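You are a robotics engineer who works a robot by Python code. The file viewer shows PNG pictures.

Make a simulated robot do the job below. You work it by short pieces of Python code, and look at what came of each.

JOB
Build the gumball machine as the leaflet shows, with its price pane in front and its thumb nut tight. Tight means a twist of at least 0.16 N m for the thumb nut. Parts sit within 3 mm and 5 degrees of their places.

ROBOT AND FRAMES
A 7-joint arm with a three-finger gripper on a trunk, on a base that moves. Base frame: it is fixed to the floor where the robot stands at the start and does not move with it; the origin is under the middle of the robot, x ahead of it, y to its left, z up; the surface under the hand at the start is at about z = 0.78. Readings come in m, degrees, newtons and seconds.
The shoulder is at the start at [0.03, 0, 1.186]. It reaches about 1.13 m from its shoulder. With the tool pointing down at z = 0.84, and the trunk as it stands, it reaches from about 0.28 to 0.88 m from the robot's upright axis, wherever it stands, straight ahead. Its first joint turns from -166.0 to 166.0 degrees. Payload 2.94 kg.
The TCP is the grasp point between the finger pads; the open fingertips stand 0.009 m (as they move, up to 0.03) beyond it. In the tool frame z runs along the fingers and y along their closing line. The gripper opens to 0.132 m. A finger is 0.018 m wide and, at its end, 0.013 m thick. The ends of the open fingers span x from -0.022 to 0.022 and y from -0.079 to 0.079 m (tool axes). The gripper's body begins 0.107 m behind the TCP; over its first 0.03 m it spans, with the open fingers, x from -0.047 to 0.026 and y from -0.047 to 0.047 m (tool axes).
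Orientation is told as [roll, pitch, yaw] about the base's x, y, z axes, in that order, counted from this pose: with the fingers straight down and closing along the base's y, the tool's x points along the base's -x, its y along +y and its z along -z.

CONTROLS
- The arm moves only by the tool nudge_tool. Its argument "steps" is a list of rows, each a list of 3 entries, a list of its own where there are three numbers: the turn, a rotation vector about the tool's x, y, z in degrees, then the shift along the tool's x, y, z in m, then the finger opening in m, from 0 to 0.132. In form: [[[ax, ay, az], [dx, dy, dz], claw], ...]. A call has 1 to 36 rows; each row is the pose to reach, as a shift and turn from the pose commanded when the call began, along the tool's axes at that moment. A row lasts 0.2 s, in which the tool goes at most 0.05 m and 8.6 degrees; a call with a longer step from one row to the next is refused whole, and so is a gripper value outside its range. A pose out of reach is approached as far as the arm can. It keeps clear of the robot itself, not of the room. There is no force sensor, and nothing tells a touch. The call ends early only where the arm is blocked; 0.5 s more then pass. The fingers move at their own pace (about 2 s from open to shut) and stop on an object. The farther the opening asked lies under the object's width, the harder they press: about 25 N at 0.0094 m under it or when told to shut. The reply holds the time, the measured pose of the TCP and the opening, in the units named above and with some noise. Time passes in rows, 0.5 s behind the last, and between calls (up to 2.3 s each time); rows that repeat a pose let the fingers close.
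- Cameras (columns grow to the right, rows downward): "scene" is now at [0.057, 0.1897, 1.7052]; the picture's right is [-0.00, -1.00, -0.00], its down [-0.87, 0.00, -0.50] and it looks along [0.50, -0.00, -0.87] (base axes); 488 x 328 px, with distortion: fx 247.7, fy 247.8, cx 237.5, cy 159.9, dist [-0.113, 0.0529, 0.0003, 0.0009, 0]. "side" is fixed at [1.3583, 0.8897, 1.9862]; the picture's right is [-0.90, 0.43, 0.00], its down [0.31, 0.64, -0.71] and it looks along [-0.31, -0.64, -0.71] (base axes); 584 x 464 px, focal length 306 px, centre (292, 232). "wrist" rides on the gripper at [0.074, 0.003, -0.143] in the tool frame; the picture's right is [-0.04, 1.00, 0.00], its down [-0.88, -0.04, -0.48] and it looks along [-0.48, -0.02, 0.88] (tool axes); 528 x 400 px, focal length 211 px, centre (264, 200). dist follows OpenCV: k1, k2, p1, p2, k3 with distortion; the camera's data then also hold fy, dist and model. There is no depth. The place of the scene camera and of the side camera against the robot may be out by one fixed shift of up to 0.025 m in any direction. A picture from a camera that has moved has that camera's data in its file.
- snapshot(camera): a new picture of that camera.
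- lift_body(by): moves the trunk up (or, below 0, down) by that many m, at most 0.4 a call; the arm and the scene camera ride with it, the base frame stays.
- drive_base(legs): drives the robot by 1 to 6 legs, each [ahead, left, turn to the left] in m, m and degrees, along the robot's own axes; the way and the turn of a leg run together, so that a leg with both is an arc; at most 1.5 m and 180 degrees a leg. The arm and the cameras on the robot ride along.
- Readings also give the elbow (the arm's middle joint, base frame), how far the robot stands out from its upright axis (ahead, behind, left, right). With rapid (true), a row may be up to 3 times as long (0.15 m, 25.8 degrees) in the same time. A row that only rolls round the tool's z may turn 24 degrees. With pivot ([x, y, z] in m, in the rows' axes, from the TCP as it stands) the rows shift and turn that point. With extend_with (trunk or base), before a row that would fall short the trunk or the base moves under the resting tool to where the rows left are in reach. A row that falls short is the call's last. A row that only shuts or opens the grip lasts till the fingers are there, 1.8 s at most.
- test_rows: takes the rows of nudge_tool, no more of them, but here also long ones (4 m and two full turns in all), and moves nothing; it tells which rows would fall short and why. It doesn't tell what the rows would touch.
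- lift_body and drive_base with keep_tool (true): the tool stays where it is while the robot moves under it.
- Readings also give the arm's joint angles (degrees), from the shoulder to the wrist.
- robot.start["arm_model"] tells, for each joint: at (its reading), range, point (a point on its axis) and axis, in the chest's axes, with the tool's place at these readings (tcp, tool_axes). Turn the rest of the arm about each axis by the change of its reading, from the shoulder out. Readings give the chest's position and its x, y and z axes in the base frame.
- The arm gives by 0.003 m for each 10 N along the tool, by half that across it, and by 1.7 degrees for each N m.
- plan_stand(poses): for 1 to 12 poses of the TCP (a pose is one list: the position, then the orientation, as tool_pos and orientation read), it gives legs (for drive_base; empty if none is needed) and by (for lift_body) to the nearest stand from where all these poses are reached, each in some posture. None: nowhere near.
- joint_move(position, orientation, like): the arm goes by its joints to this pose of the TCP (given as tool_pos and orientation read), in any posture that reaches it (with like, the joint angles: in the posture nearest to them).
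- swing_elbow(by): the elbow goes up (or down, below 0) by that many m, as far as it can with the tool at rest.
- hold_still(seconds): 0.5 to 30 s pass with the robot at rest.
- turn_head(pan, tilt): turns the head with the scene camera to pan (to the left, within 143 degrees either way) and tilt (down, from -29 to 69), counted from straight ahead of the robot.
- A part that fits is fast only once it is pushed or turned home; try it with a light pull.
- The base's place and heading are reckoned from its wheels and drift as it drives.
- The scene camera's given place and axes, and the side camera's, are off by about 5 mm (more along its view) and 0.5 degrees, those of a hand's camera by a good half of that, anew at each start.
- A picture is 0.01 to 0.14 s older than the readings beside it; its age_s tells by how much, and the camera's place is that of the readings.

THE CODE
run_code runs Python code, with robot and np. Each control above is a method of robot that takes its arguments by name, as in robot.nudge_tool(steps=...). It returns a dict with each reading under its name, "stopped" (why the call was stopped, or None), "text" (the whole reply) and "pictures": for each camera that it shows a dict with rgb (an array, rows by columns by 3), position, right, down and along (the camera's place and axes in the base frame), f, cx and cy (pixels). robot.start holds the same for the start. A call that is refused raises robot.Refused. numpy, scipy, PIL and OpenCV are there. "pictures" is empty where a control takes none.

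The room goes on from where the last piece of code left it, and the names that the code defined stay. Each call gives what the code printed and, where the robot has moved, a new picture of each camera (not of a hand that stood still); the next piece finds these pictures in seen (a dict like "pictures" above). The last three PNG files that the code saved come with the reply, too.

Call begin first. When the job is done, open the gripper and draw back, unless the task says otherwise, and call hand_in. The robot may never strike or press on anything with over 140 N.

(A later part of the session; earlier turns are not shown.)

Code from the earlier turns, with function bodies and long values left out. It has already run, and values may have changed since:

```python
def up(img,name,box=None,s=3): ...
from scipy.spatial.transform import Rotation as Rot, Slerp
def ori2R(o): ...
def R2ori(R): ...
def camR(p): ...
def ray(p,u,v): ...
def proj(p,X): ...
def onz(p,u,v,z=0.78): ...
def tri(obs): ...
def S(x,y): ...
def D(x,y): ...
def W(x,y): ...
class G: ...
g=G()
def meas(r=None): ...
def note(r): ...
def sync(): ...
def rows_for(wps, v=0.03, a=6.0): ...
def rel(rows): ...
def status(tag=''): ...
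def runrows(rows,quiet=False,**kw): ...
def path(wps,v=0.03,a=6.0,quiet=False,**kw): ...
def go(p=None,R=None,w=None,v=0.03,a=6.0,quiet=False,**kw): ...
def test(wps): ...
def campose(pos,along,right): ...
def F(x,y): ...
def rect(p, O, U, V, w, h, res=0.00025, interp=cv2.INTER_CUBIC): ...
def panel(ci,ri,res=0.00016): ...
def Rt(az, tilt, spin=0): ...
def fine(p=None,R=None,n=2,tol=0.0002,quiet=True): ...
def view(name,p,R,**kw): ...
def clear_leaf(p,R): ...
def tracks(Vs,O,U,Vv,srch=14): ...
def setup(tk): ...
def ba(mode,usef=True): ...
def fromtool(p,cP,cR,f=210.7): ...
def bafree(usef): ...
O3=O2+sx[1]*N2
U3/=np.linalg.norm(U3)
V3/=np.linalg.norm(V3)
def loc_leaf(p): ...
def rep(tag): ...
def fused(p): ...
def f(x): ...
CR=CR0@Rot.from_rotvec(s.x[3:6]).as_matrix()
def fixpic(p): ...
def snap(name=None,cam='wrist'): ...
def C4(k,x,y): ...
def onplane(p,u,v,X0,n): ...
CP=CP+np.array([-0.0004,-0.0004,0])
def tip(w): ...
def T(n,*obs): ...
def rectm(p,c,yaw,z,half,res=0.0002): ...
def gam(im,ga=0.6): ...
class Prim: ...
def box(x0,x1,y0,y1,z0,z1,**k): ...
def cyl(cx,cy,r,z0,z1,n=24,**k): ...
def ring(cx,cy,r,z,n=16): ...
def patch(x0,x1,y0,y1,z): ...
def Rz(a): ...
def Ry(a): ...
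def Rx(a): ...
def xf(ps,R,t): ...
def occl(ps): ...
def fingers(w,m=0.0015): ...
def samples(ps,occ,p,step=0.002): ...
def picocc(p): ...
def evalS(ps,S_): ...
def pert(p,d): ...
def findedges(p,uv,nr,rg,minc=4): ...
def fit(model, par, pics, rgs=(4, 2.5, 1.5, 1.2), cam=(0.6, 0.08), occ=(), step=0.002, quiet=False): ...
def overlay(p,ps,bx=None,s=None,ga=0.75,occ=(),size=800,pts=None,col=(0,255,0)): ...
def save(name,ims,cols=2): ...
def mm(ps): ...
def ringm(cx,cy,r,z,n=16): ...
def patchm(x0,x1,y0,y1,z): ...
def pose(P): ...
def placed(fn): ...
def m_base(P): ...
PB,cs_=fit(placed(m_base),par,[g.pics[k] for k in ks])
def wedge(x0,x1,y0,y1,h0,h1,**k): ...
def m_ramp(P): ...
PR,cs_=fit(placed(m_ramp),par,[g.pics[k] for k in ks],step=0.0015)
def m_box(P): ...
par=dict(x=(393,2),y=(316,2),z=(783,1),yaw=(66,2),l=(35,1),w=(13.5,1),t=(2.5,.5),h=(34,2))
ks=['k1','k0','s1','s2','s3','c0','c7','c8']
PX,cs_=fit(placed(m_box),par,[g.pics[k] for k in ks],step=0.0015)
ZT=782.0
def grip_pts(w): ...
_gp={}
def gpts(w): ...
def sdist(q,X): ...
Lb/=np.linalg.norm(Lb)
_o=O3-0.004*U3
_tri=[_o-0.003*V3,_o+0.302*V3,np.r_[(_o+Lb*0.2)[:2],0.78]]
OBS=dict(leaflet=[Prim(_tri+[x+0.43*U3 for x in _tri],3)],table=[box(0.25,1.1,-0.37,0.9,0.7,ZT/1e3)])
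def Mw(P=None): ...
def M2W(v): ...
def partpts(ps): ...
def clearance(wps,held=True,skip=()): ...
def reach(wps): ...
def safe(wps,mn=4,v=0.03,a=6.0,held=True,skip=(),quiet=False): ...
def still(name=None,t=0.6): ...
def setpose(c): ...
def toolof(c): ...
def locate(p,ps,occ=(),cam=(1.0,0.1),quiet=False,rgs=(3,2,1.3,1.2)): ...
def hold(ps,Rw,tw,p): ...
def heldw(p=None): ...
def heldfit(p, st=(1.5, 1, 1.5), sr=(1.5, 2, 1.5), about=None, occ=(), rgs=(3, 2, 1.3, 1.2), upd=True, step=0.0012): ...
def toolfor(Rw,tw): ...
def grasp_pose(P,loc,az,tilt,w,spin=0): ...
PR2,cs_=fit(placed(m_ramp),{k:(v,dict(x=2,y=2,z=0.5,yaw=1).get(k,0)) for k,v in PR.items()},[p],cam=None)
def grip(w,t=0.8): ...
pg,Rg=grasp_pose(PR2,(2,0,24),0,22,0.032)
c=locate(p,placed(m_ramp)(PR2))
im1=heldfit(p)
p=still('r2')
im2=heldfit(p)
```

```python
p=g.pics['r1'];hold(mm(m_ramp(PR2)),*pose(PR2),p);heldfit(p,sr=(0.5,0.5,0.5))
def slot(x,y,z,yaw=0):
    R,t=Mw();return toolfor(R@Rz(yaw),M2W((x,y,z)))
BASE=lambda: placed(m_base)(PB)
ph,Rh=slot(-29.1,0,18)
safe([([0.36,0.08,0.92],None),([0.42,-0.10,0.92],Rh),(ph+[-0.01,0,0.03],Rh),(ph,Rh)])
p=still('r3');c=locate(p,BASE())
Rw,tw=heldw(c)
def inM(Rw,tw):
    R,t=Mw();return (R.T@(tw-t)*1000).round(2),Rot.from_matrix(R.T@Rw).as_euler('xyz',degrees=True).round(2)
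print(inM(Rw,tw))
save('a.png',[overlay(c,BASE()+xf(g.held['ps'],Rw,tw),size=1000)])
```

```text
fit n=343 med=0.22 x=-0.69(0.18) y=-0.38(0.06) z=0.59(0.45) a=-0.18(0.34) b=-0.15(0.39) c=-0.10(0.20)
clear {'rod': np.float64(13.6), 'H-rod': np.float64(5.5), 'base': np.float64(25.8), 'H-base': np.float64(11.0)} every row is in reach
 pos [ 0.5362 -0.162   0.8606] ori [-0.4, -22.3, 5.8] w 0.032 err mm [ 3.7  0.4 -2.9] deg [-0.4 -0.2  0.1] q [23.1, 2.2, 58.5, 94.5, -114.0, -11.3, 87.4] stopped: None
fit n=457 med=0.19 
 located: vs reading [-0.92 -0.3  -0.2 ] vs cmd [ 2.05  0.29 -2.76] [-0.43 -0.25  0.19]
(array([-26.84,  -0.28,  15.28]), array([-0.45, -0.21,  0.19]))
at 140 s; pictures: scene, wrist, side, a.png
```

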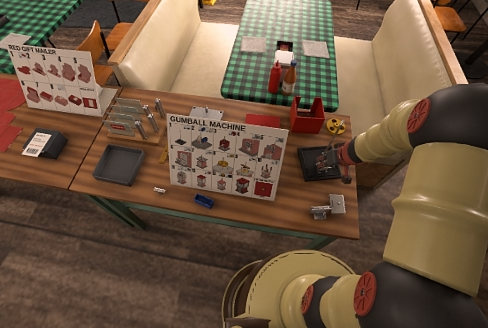

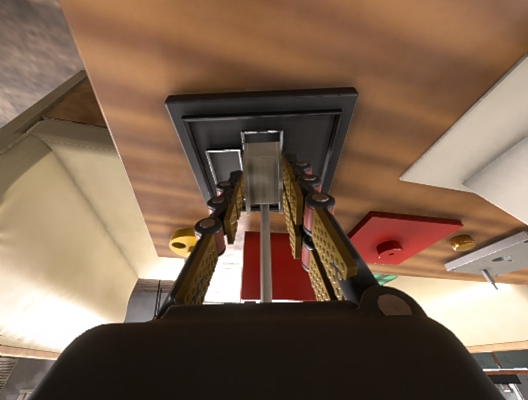

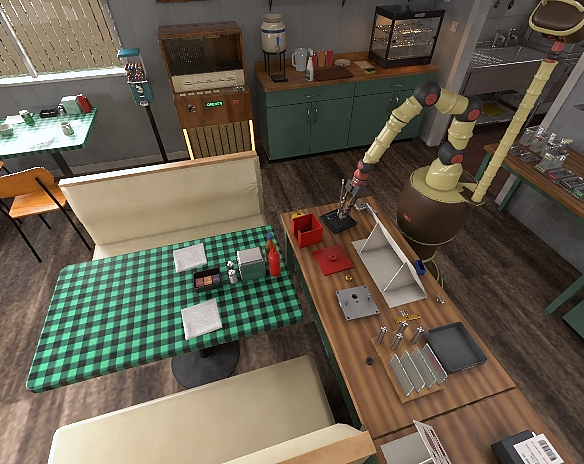

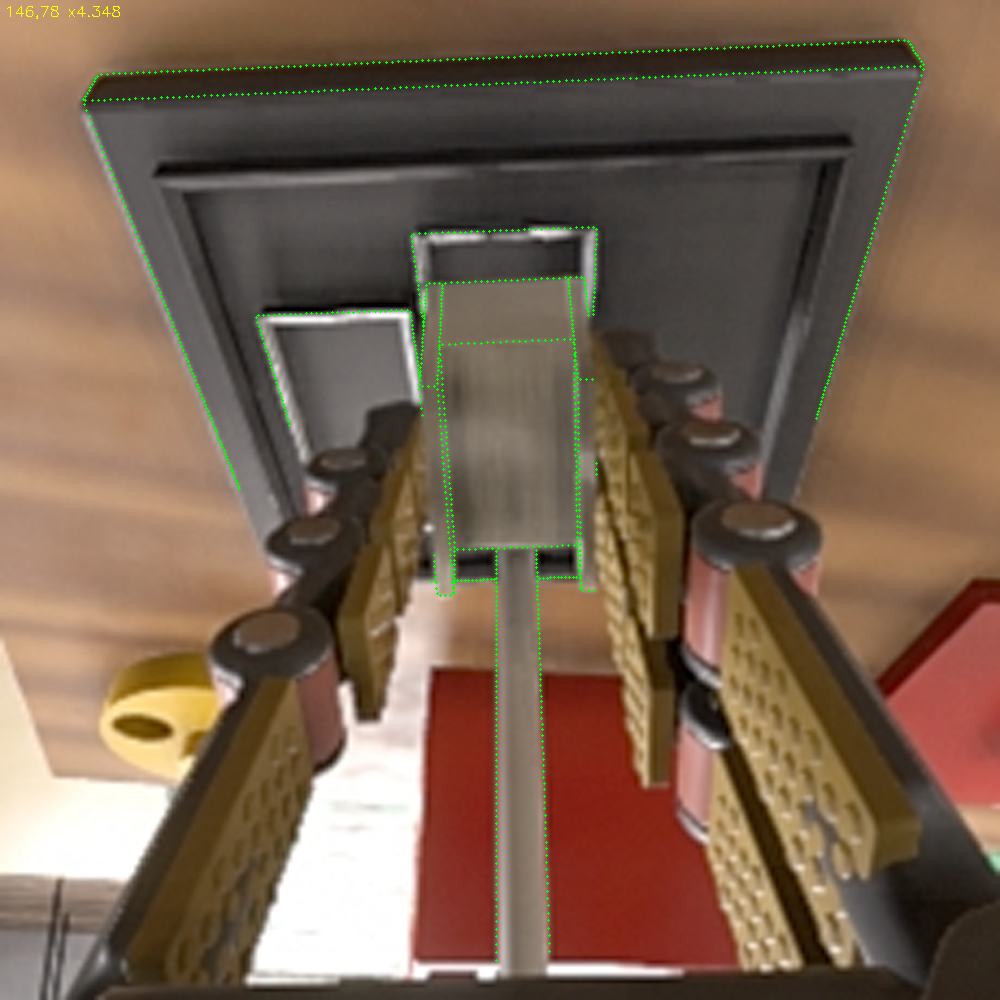

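```python
def servo(tgt,model,n=3,tol=0.6,v=0.01,occ=(),tolz=None,verbose=True):
    # tgt=(x,y,z[,yaw]) of the held part in the machine's frame
    for i in range(n+1):
        p=still(t=0.6);c=locate(p,model(),occ=occ,quiet=True)
        pm,rm=inM(*heldw(c));pt,Rt_=slot(*tgt)
        e=pm-np.array(tgt[:3])
        if verbose: print(' at',pm,rm,'| vs reading',((c['tp']-p['tp'])*1000).round(1))
        if (np.abs(e[:2]).max()<tol and abs(e[2])<(tolz or 2*tol)) or i==n: break
        setpose(c);go(pt,Rt_,v=v,quiet=True)
    g.c=c;return c
def down(dz,v=0.003):
    go(g.pc+[0,0,-dz*1e-3],v=v,quiet=True)
def show(c,model,name='a.png',size=1000,bx=None):
    im=overlay(c,model()+(xf(g.held['ps'],*heldw(c)) if g.held else []),size=size,bx=bx)
    if name: save(name,[im])
    return im
c=servo((-29.2,0,9),BASE)
down(5);p=still();c=locate(p,BASE());print(inM(*heldw(c)));heldfit(p,upd=False,sr=(.5,.5,.5))
show(c,BASE,bx=(262,165,60))
```

```text
at [-26.79  -0.29  15.44] [-0.49 -0.21  0.16] | vs reading [-0.9 -0.3 -0.1]
 at [-29.14  -0.23   9.73] [ 0.06 -0.14  0.15] | vs reading [-0.6  0.5  0.5]
fit n=440 med=0.17 
 located: vs reading [-0.69 -0.   -0.13] vs cmd [-0.52  0.6   2.71] [ 0.09 -0.11  0.17]
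(array([-29.55,   0.75,   6.74]), array([ 0.08, -0.12,  0.17]))
fit n=337 med=0.33 x=1.39(0.22) y=0.31(0.06) z=-2.66(0.48) a=0.09(0.36) b=0.20(0.44) c=-0.11(0.21)
at 143 s; pictures: scene, wrist, side, a.png
```

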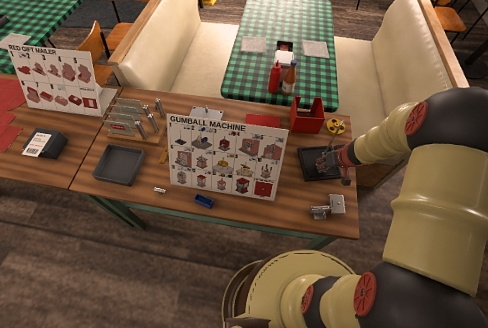

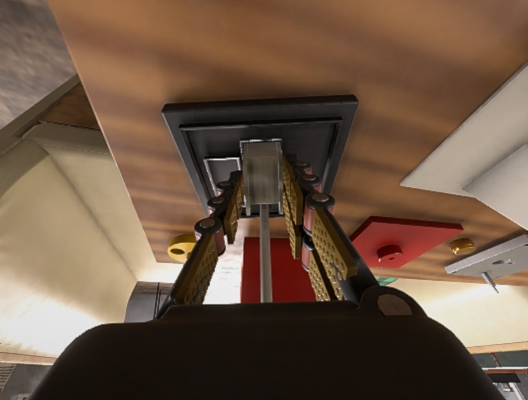

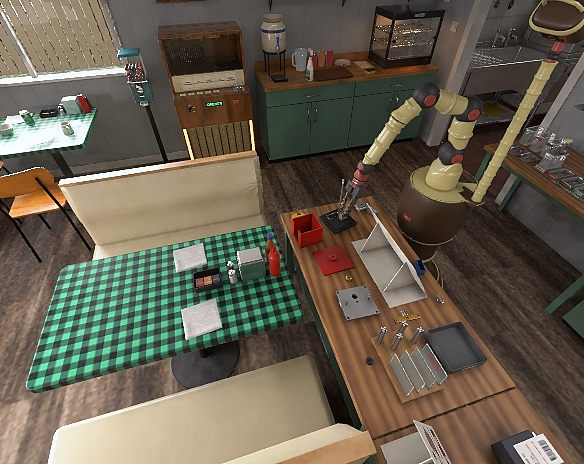

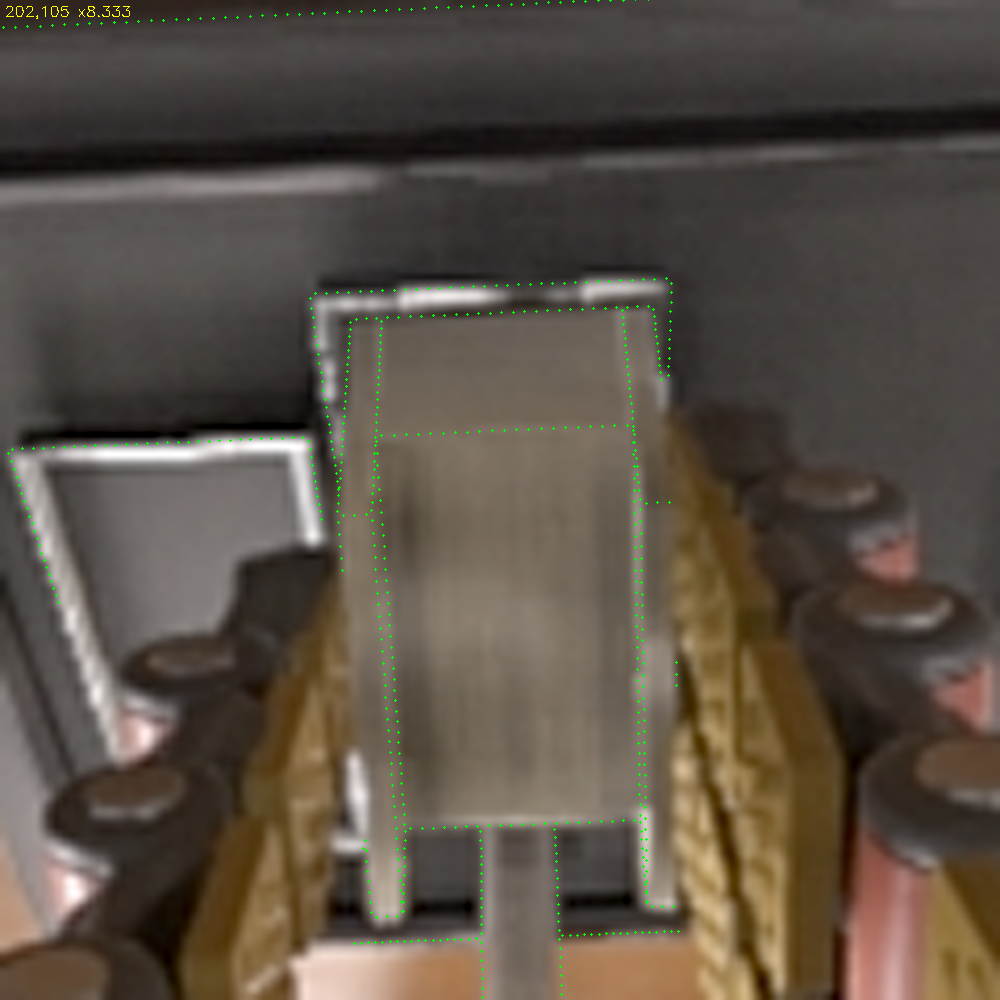

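```python
def mv(dx=0,dy=0,dz=0,v=0.003):
    go(g.pc+Mw()[0]@np.array([dx,dy,dz])*1e-3,v=v,quiet=True)
def chk(model,occ=()):
    p=still();c=locate(p,model(),occ=occ,quiet=True);g.c=c
    if g.held: print('part',*inM(*heldw(c)),'| cmd',*inM(*heldw()),'| reading',inM(*heldw(p))[0],'w',p['width'])
    return c
mv(0.3,-1,0);c=chk(BASE)
mv(0,0,-2);c=chk(BASE)
mv(0,0,-2);c=chk(BASE)
show(c,BASE,bx=(262,165,60))
```

```text
part [-29.52   0.74   6.77] [ 0.08 -0.1   0.17] | cmd [-28.9  -1.    4. ] [-0.  0.  0.] | reading [-28.87   0.82   6.93] w 0.032
part [-29.48   0.62   6.75] [0.06 0.17 0.1 ] | cmd [-28.9  -1.    2. ] [-0.  0.  0.] | reading [-29.09   1.1    6.85] w 0.032
part [-29.57  -0.46   2.94] [0.13 0.2  0.14] | cmd [-28.9  -1.    0. ] [-0.  0.  0.] | reading [-28.75  -0.84   3.19] w 0.032
at 147 s; pictures: scene, wrist, side, a.png
```

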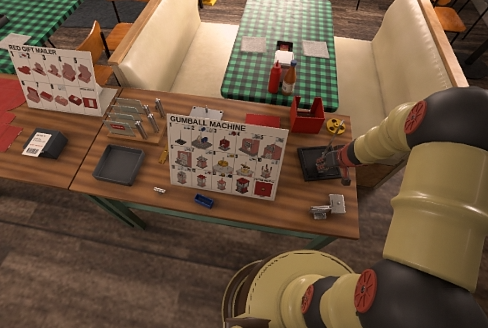

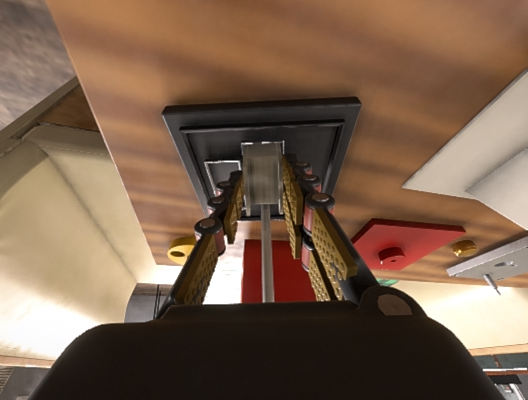

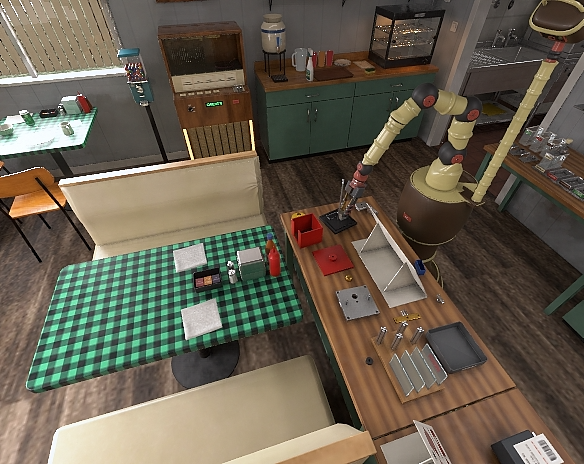

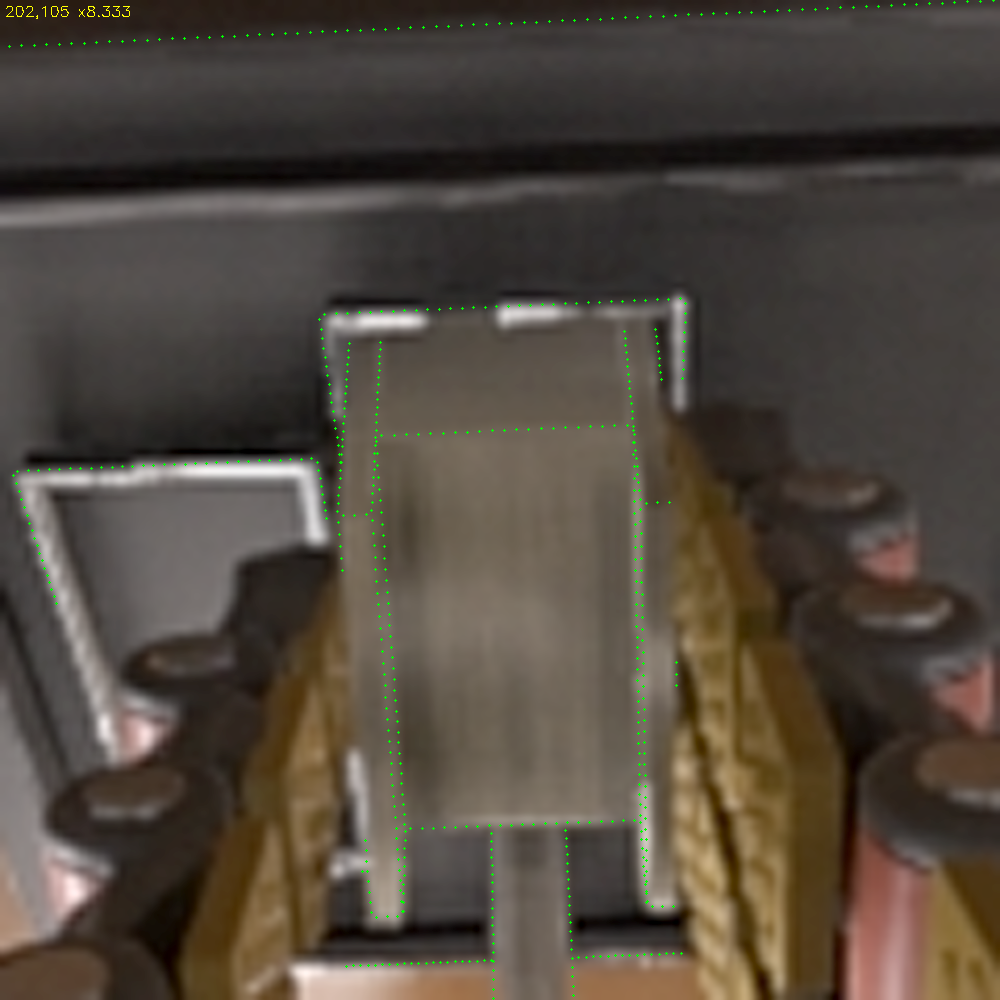

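```python
mv(0,0.3,-2);c=chk(BASE)
mv(0,0,-1.5);c=chk(BASE)
show(c,BASE,bx=(262,165,60))
```

```text
part [-29.56  -0.44   2.82] [ 0.02 -0.03  0.06] | cmd [-28.9  -0.7  -2. ] [-0.  0.  0.] | reading [-29.06  -0.88   3.02] w 0.032
part [-29.57  -0.45   2.81] [ 0.04 -0.04  0.12] | cmd [-28.9  -0.7  -3.5] [-0.  0.  0.] | reading [-29.06  -0.83   3.01] w 0.032
at 149 s; pictures: scene, wrist, side, a.png
```

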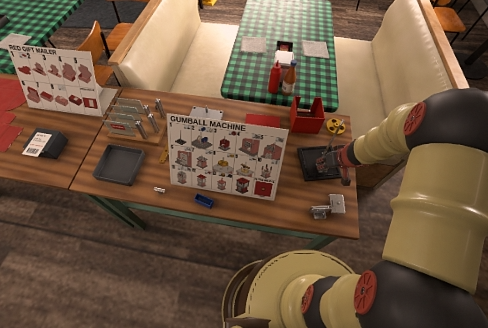

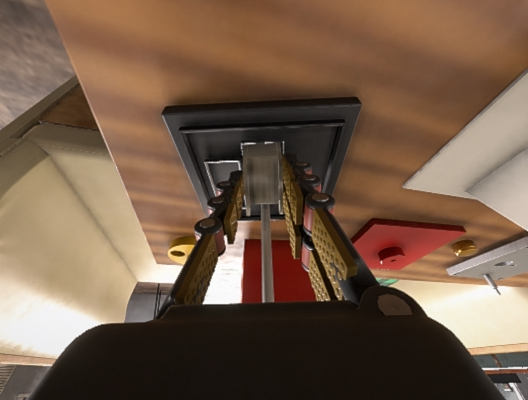

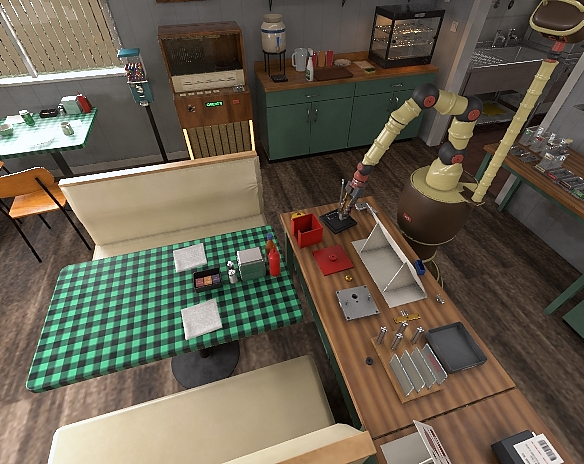

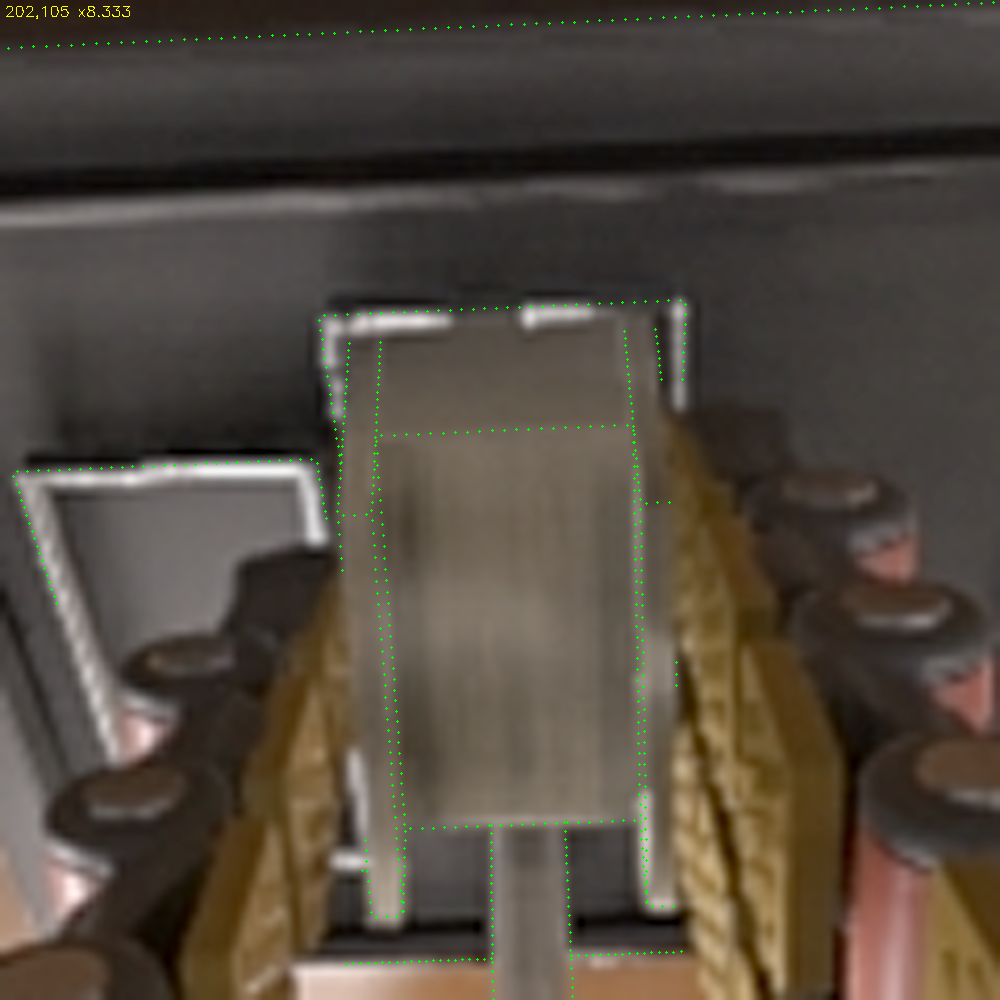

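```python
mv(-0.4,0.2,5)
grip(0.048,0.5);g.held=None
go(g.pc-g.Rc[:,2]*0.05,v=0.012)
def inMach(fn,P,**kw):
    # model of a part posed in the machine frame
    return lambda Q,p=None: xf(xf(mm(fn(Q)),*pose(Q)),*Mw())
def fitM(fn,P,pics,sig,extra=None,occ=(),**kw):
    par={k:(v,sig.get(k,0)) for k,v in P.items()}
    mod=lambda Q,p=None: inMach(fn,P)(Q)+(extra() if extra else [])
    Q,cs=fit(mod,par,pics,occ=occ,**kw);return Q,cs,mod(Q)
p1=still('r4')
safe([([0.50,-0.27,0.89],Rt(50,15),0.09)]);p2=still('r5')
MR=dict(PR,x=-29.3,y=-0.3,z=2,yaw=0,rx=0,ry=0)
MR,cs_,ps=fitM(m_ramp,MR,[p1,p2],dict(x=1,y=1,z=2,yaw=1,rx=2,ry=2),BASE,cam=(1,0.1))
save('a.png',[overlay(c,ps) for c in cs_])
```

```text
width 0.0482
 pos [ 0.5149 -0.1662  0.8958] ori [0.3, -22.0, 5.5] w 0.0482 err mm [ 1.3 -1.4  2.5] deg [0.2 0.2 0. ] q [24.9, 1.3, 50.0, 103.3, -118.1, -12.8, 90.2] stopped: None
clear {} every row is in reach
 pos [ 0.5012 -0.2717  0.8933] ori [0.6, -15.2, 50.0] w 0.0906 err mm [ 1.2 -1.7  3.3] deg [0.5 0.3 0.2] q [37.5, 16.8, 38.3, 91.6, -153.5, -35.9, 70.4] stopped: None
fit n=1619 med=0.18 x=-30.17(0.31) y=-0.69(0.25) z=2.95(0.23) yaw=0.03(0.31) rx=-0.83(0.39) ry=0.02(0.52)
at 155 s; pictures: scene, wrist, side, a.png
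```

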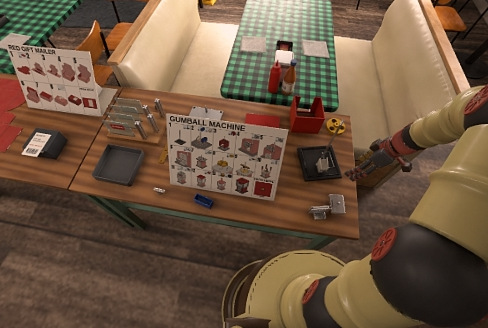

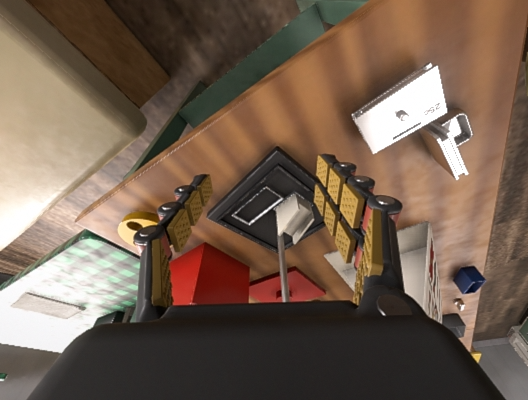

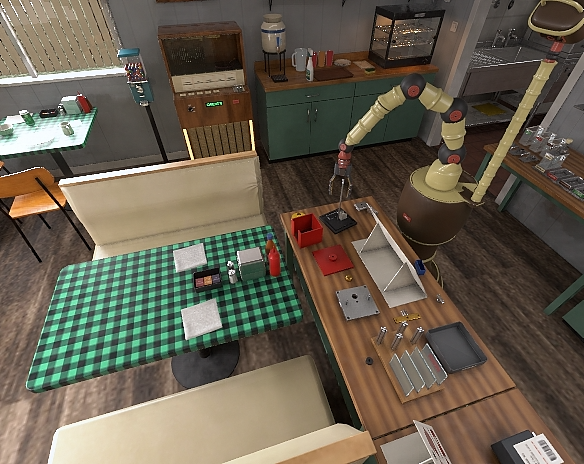

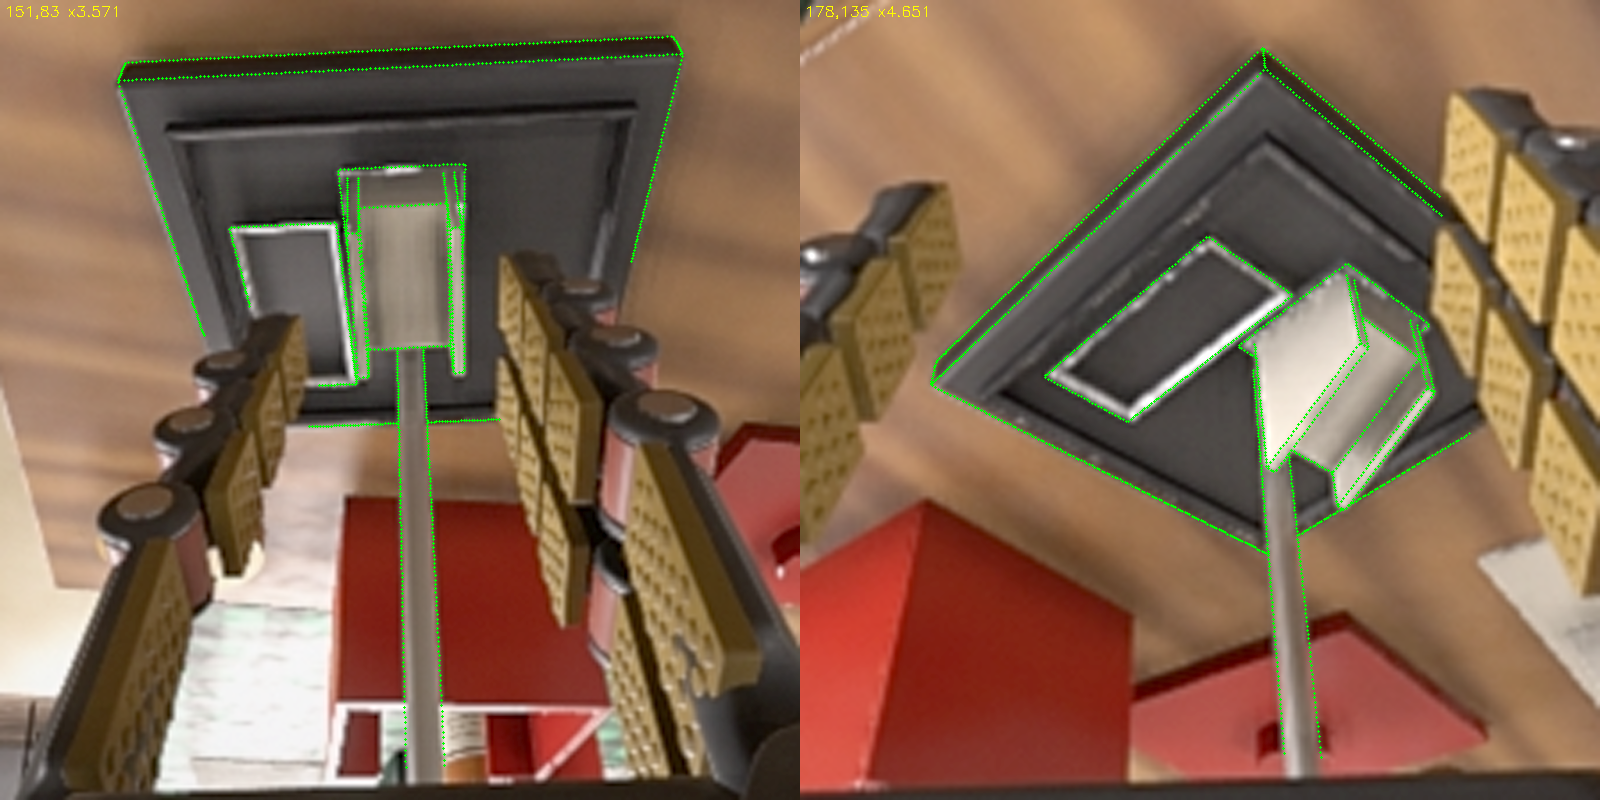

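```python
def m_base2(P):
    h,t,b=P['h'],P['t'],P['b'];o=[box(-h,h,-h,h,-t,0),cyl(0,0,P['rr'],0,P['rl'],skip='bt')]
    for k in 'rc':
        x0,x1,y0,y1=[P[k+s] for s in('x0','x1','y0','y1')];o.append(box(x0,x1,y0,y1,P['rh']-0.05,P['rh'],skip='bv'))
    ho=P['ho'];o.append(box(-ho,ho,-ho,ho,P['oz0'],P['oz1'],skip='v'));o[0].skip='';return o
par={k:(v,dict(x=1,y=1,z=1,yaw=.3,h=1,t=1,rh=1,rx0=1,rx1=1,ry0=1,ry1=1,cx0=1,cx1=1,cy0=1,cy1=1).get(k,0)) for k,v in PB.items()}
par.update(b=(0,0),ho=(68,1),oz0=(1.5,2),oz1=(6.6,1))
def mb2(P,p=None):
    ps=placed(m_base2)(P);ps[2].V[:,2]+=0.0000;return ps
pics=[g.pics[k] for k in ['b0','b1','b2','fp','f0','f2','r4','r5']]
PB2,cs_=fit(mb2,par,pics,occ=())
save('a.png',[overlay(cs_[i],mb2(PB2),size=900,ga=0.5) for i in(2,6,7,4)],2)
```

```text
fit n=4840 med=0.19 x=571.26(0.30) y=-159.03(0.25) z=794.52(0.40) yaw=5.52(0.04) h=78.89(0.11) t=10.81(0.15) rh=6.47(1.00) rx0=-51.93(1.00) rx1=-6.23(1.00) ry0=-19.54(1.00) ry1=18.79(1.00) cx0=-32.83(1.00) cx1=44.84(1.00) cy0=-56.71(1.00) cy1=-22.16(1.00) ho=66.63(0.10) oz0=1.17(0.15) oz1=6.97(0.11)
at 155 s; pictures: a.png
```

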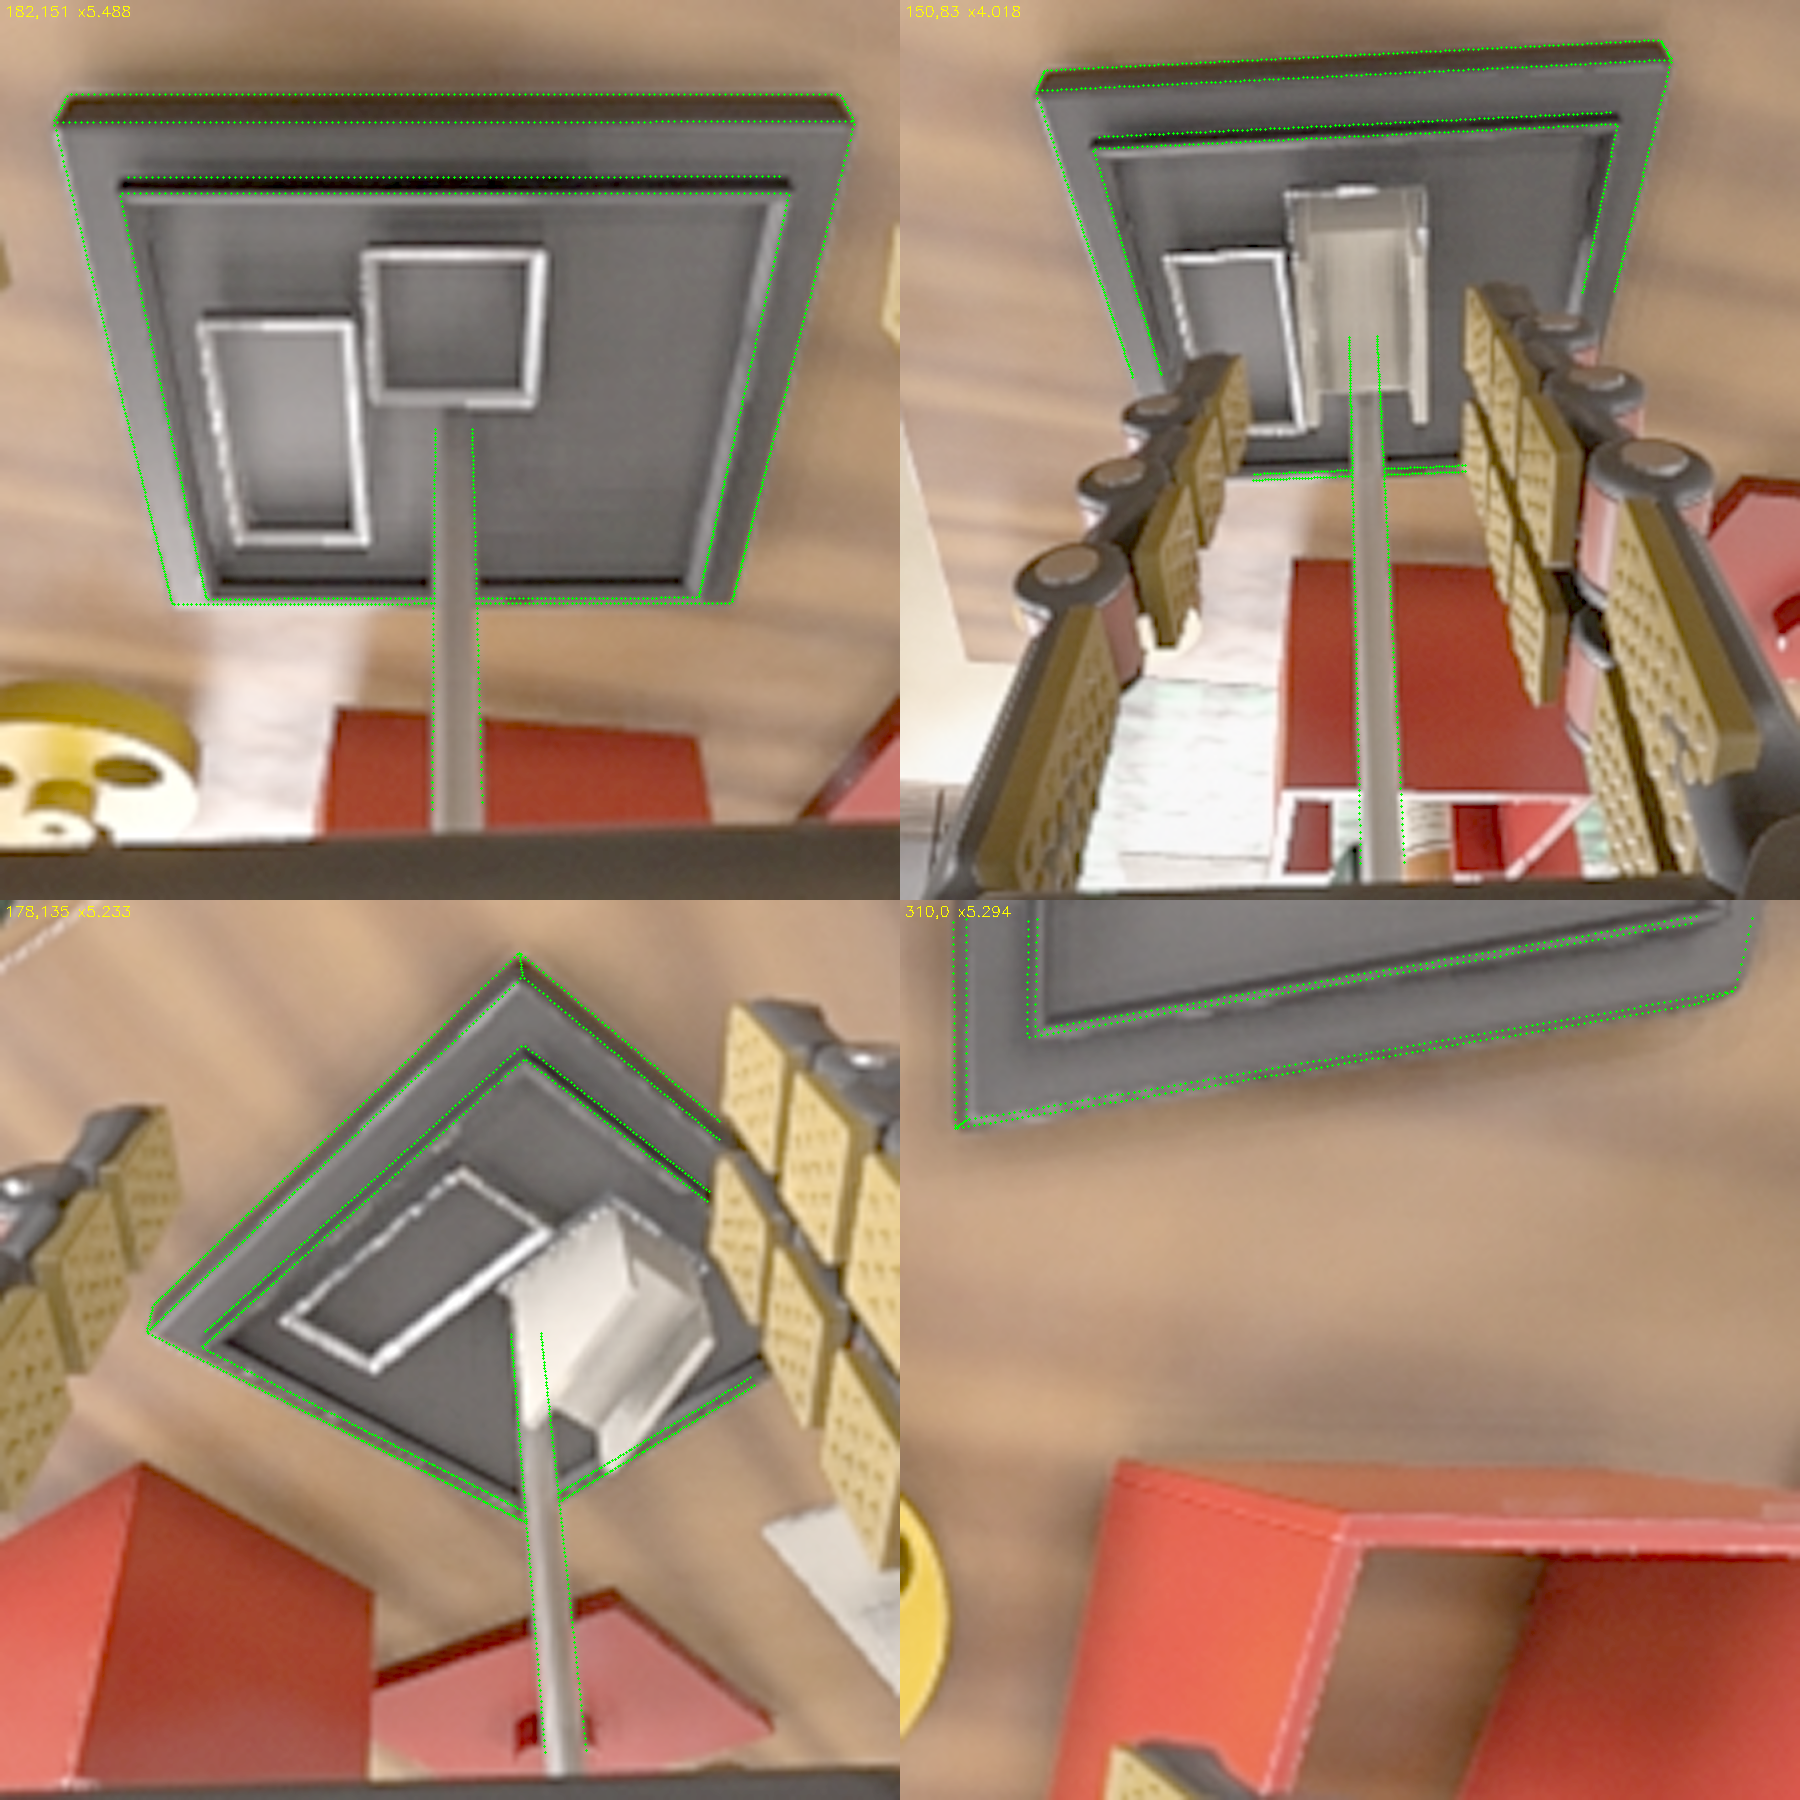

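```python
MR.update(rx=0,ry=0)
RAMP=lambda: inMach(m_ramp,MR)(MR)
OBS['ramp']=RAMP()
MACH=lambda: BASE()+RAMP()
sync()
pg,Rg=grasp_pose(PX,(0,3,19),-90,18,0.069)
safe([([0.42,-0.12,0.95],Rt(5,20)),([0.36,0.1,0.95],Rt(-15,15)),(pg-Rg[:,2]*0.09,Rg),(pg-Rg[:,2]*0.045,Rg,0.09)],v=0.04)
p=still('x0')
def refit(fn,P,pics,sig=dict(x=2,y=2,z=0.4,yaw=1),**kw):
    Q,cs=fit(placed(fn),{k:(v,sig.get(k,0)) for k,v in P.items()},pics,**kw);return Q,cs
PX2,_=refit(m_box,PX,[p],cam=None)
save('a.png',[overlay(p,placed(m_box)(PX2))])
```

```text
clear {} every row is in reach
 pos [0.3718 0.3314 0.8658] ori [-0.3, -18.2, -24.2] w 0.0906 err mm [ 1.5  4.6 -4.8] deg [-0.3 -0.1 -0.1] q [-54.1, 26.7, 14.0, 121.2, -52.8, 22.8, 128.4] stopped: None
fit n=246 med=0.26 x=394.18(0.25) y=315.80(0.17) z=782.07(0.32) yaw=65.92(0.29)
at 161 s; pictures: scene, wrist, side, a.png
```

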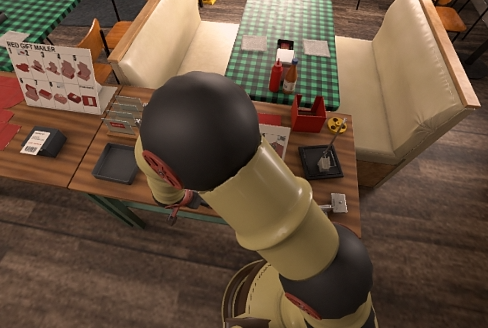

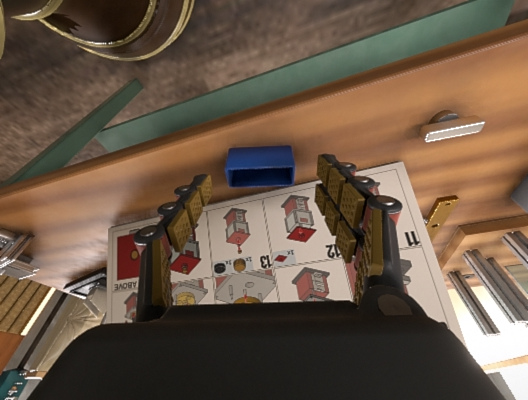

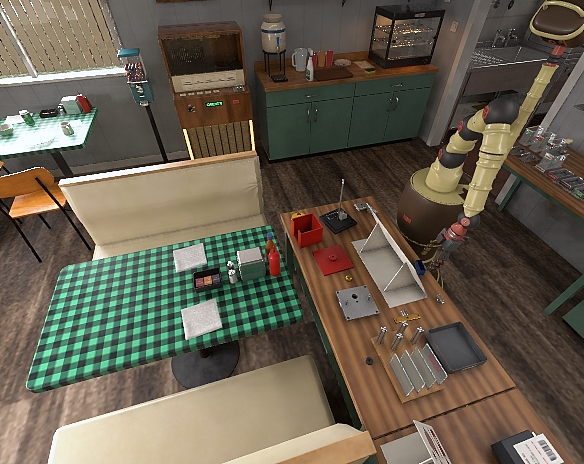

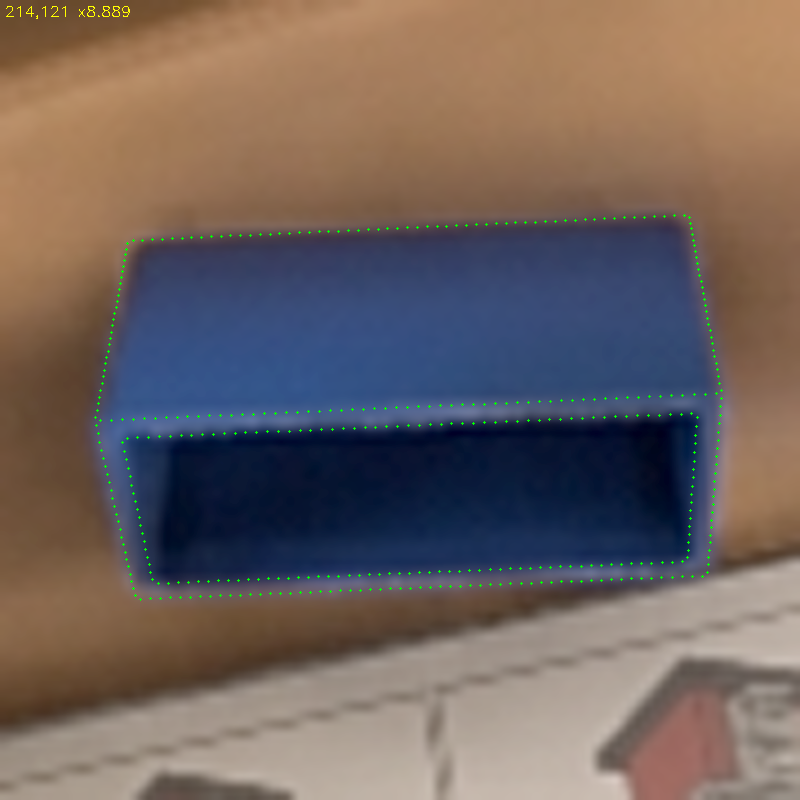

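```python
def approach(fn,P,pg,Rg,w,mn=3,v=0.012,tol=0.001,occ=(),n=2):
    safe([(pg,Rg,w)],v=v,mn=mn,quiet=True)
    for i in range(n+1):
        p=still();c=locate(p,placed(fn)(P),occ=occ,quiet=True,cam=(0.7,0.08));e=c['tp']-pg
        print(' grasp err',(e*1000).round(1),'reading',((p['tp']-pg)*1000).round(1))
        if np.abs(e).max()<tol or i==n: break
        setpose(c);go(pg,Rg,quiet=True)
    return c
setpose(p)
pg,Rg=grasp_pose(PX2,(0,1.5,19),-90,18,0.069)
print(clearance([(pg,Rg,0.086)]))
c=approach(m_box,PX2,pg,Rg,0.086)
grip(0.061)
p=snap('x1');hold(mm(m_box(PX2)),*pose(PX2),dict(c,width=p['width']))
im1=heldfit(p,st=(1,1,.7),sr=(.6,.6,.8))
go(g.pc+[-0.005,0,0.03],v=0.01)
p=still('x2');im2=heldfit(p,upd=False,st=(1,1,.7),sr=(.6,.6,.8))
save('a.png',[im1,im2])
```

```text
{'leaflet': np.float64(28.6), 'table': np.float64(14.4)}
 grasp err [-0.1  0.9  2.4] reading [0.4 0.8 1.7]
 grasp err [ 0.7 -0.8  0.1] reading [ 0.1 -0.2 -1. ]
width 0.07
fit n=396 med=0.26 x=-0.22(0.14) y=-0.57(0.10) z=-0.29(0.31) a=-0.11(0.45) b=-0.57(0.25) c=-0.00(0.26)
 pos [0.3784 0.3181 0.8574] ori [0.0, -17.9, -24.1] w 0.07 err mm [-1.4 -1.9 -0.5] deg [ 0.   0.1 -0. ] q [-52.1, 26.2, 16.4, 120.4, -55.8, 21.2, 129.6] stopped: None
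fit n=330 med=0.28 x=-0.21(0.17) y=0.08(0.11) z=1.40(0.36) a=-0.37(0.49) b=0.68(0.27) c=0.16(0.28)
at 169 s; pictures: scene, wrist, side, a.png
```

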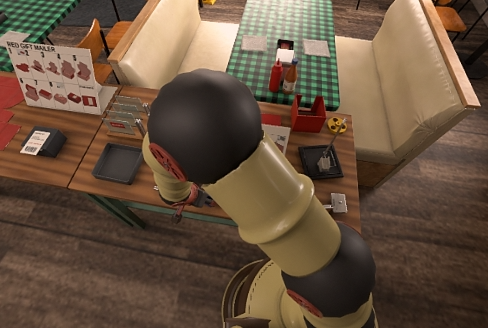

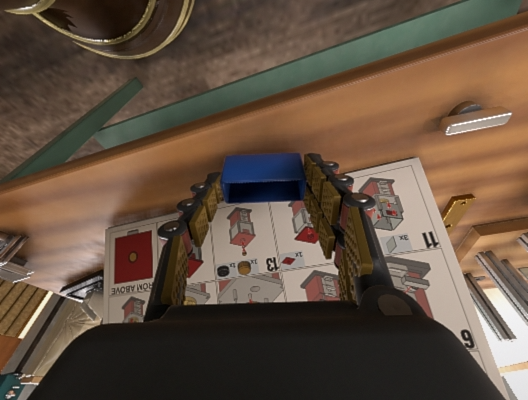

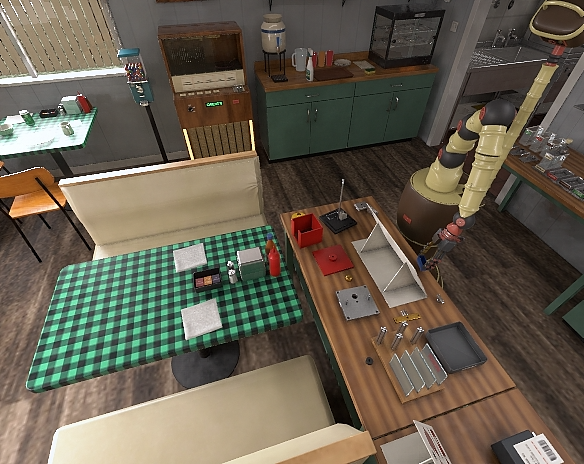

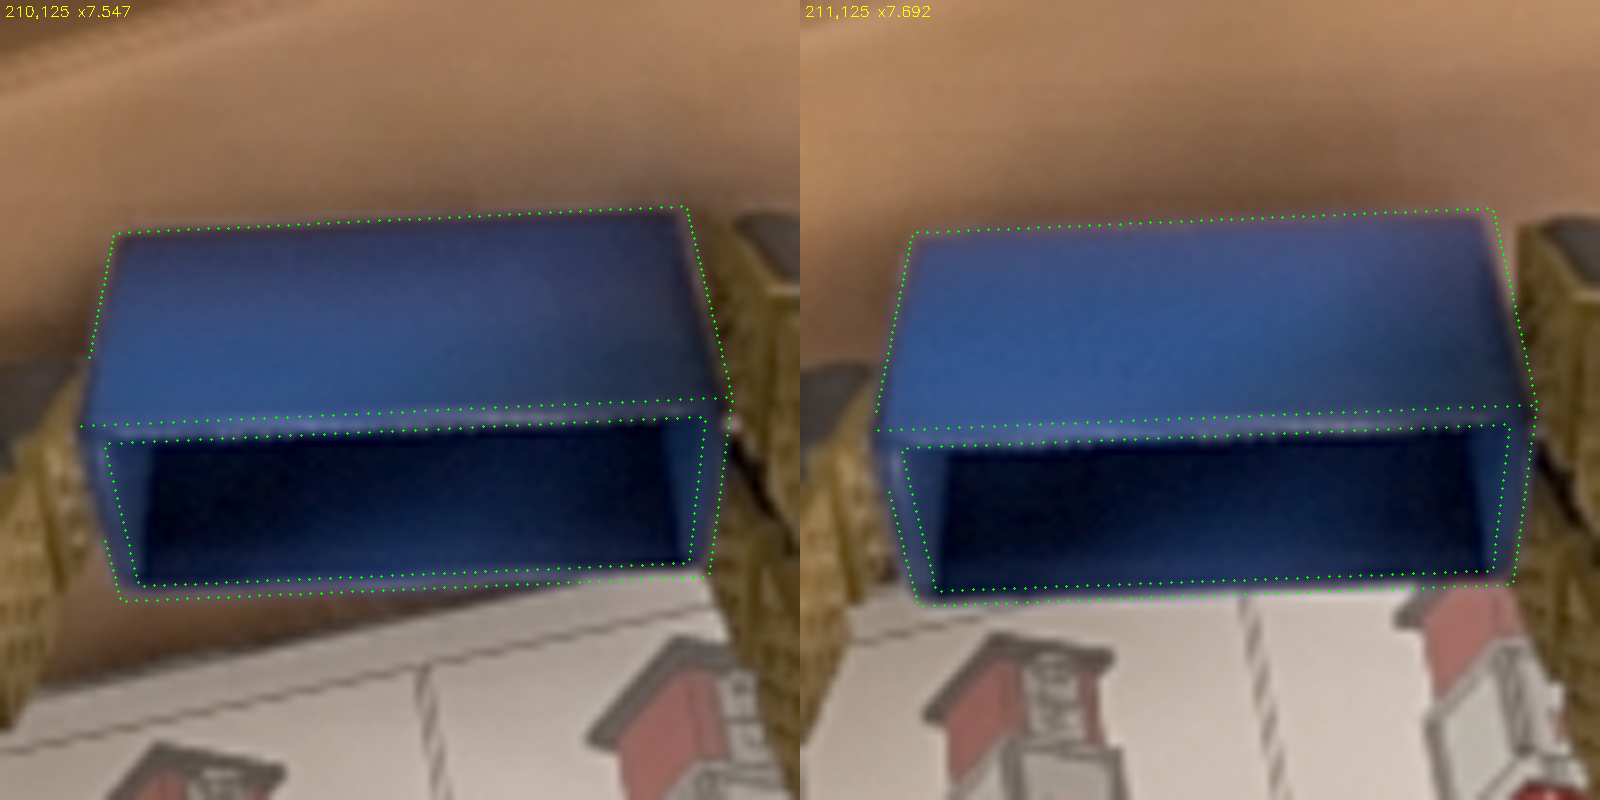

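```python
ph,Rh=slot(6,-39.6,16,180)
safe([([0.35,0.28,0.92],None),([0.37,0.0,0.93],Rt(15,18)),([0.46,-0.24,0.93],Rt(60,18)),(M2W((6,-90,120)),Rh),(ph+Mw()[0]@[0,-0.012,0.02],Rh),(ph+Mw()[0]@[0,-0.004,0],Rh)],v=0.035)
c=servo((6,-39.6,10,180),MACH)
show(c,MACH)
```

```text
clear {'H-table': np.float64(28.3), 'H-rod': np.float64(24.0), 'base': np.float64(20.8), 'H-base': np.float64(9.0), 'ramp': np.float64(6.2), 'H-ramp': np.float64(13.1)} every row is in reach
 pos [ 0.5814 -0.2125  0.8544] ori [0.3, -17.7, 95.1] w 0.07 err mm [-0.7 -1.6 -1.6] deg [ 0.2  0.3 -0.1] q [27.8, 38.6, 18.2, 87.0, -160.0, -47.9, 42.0] stopped: None
 at [  5.   -44.81  13.78] [ -0.22  -0.22 179.98] | vs reading [-0.6 -0.3 -1. ]
 at [  6.64 -39.46   9.64] [  0.29   0.18 179.97] | vs reading [-0.3  0.3 -1.2]
 at [  6.64 -38.99   9.85] [ -0.32   0.16 179.99] | vs reading [-1.4 -0.  -1.3]
 at [  5.57 -40.11   9.91] [   0.11   -0.03 -179.95] | vs reading [-0.9  0.6 -0.3]
at 179 s; pictures: scene, wrist, side, a.png
```

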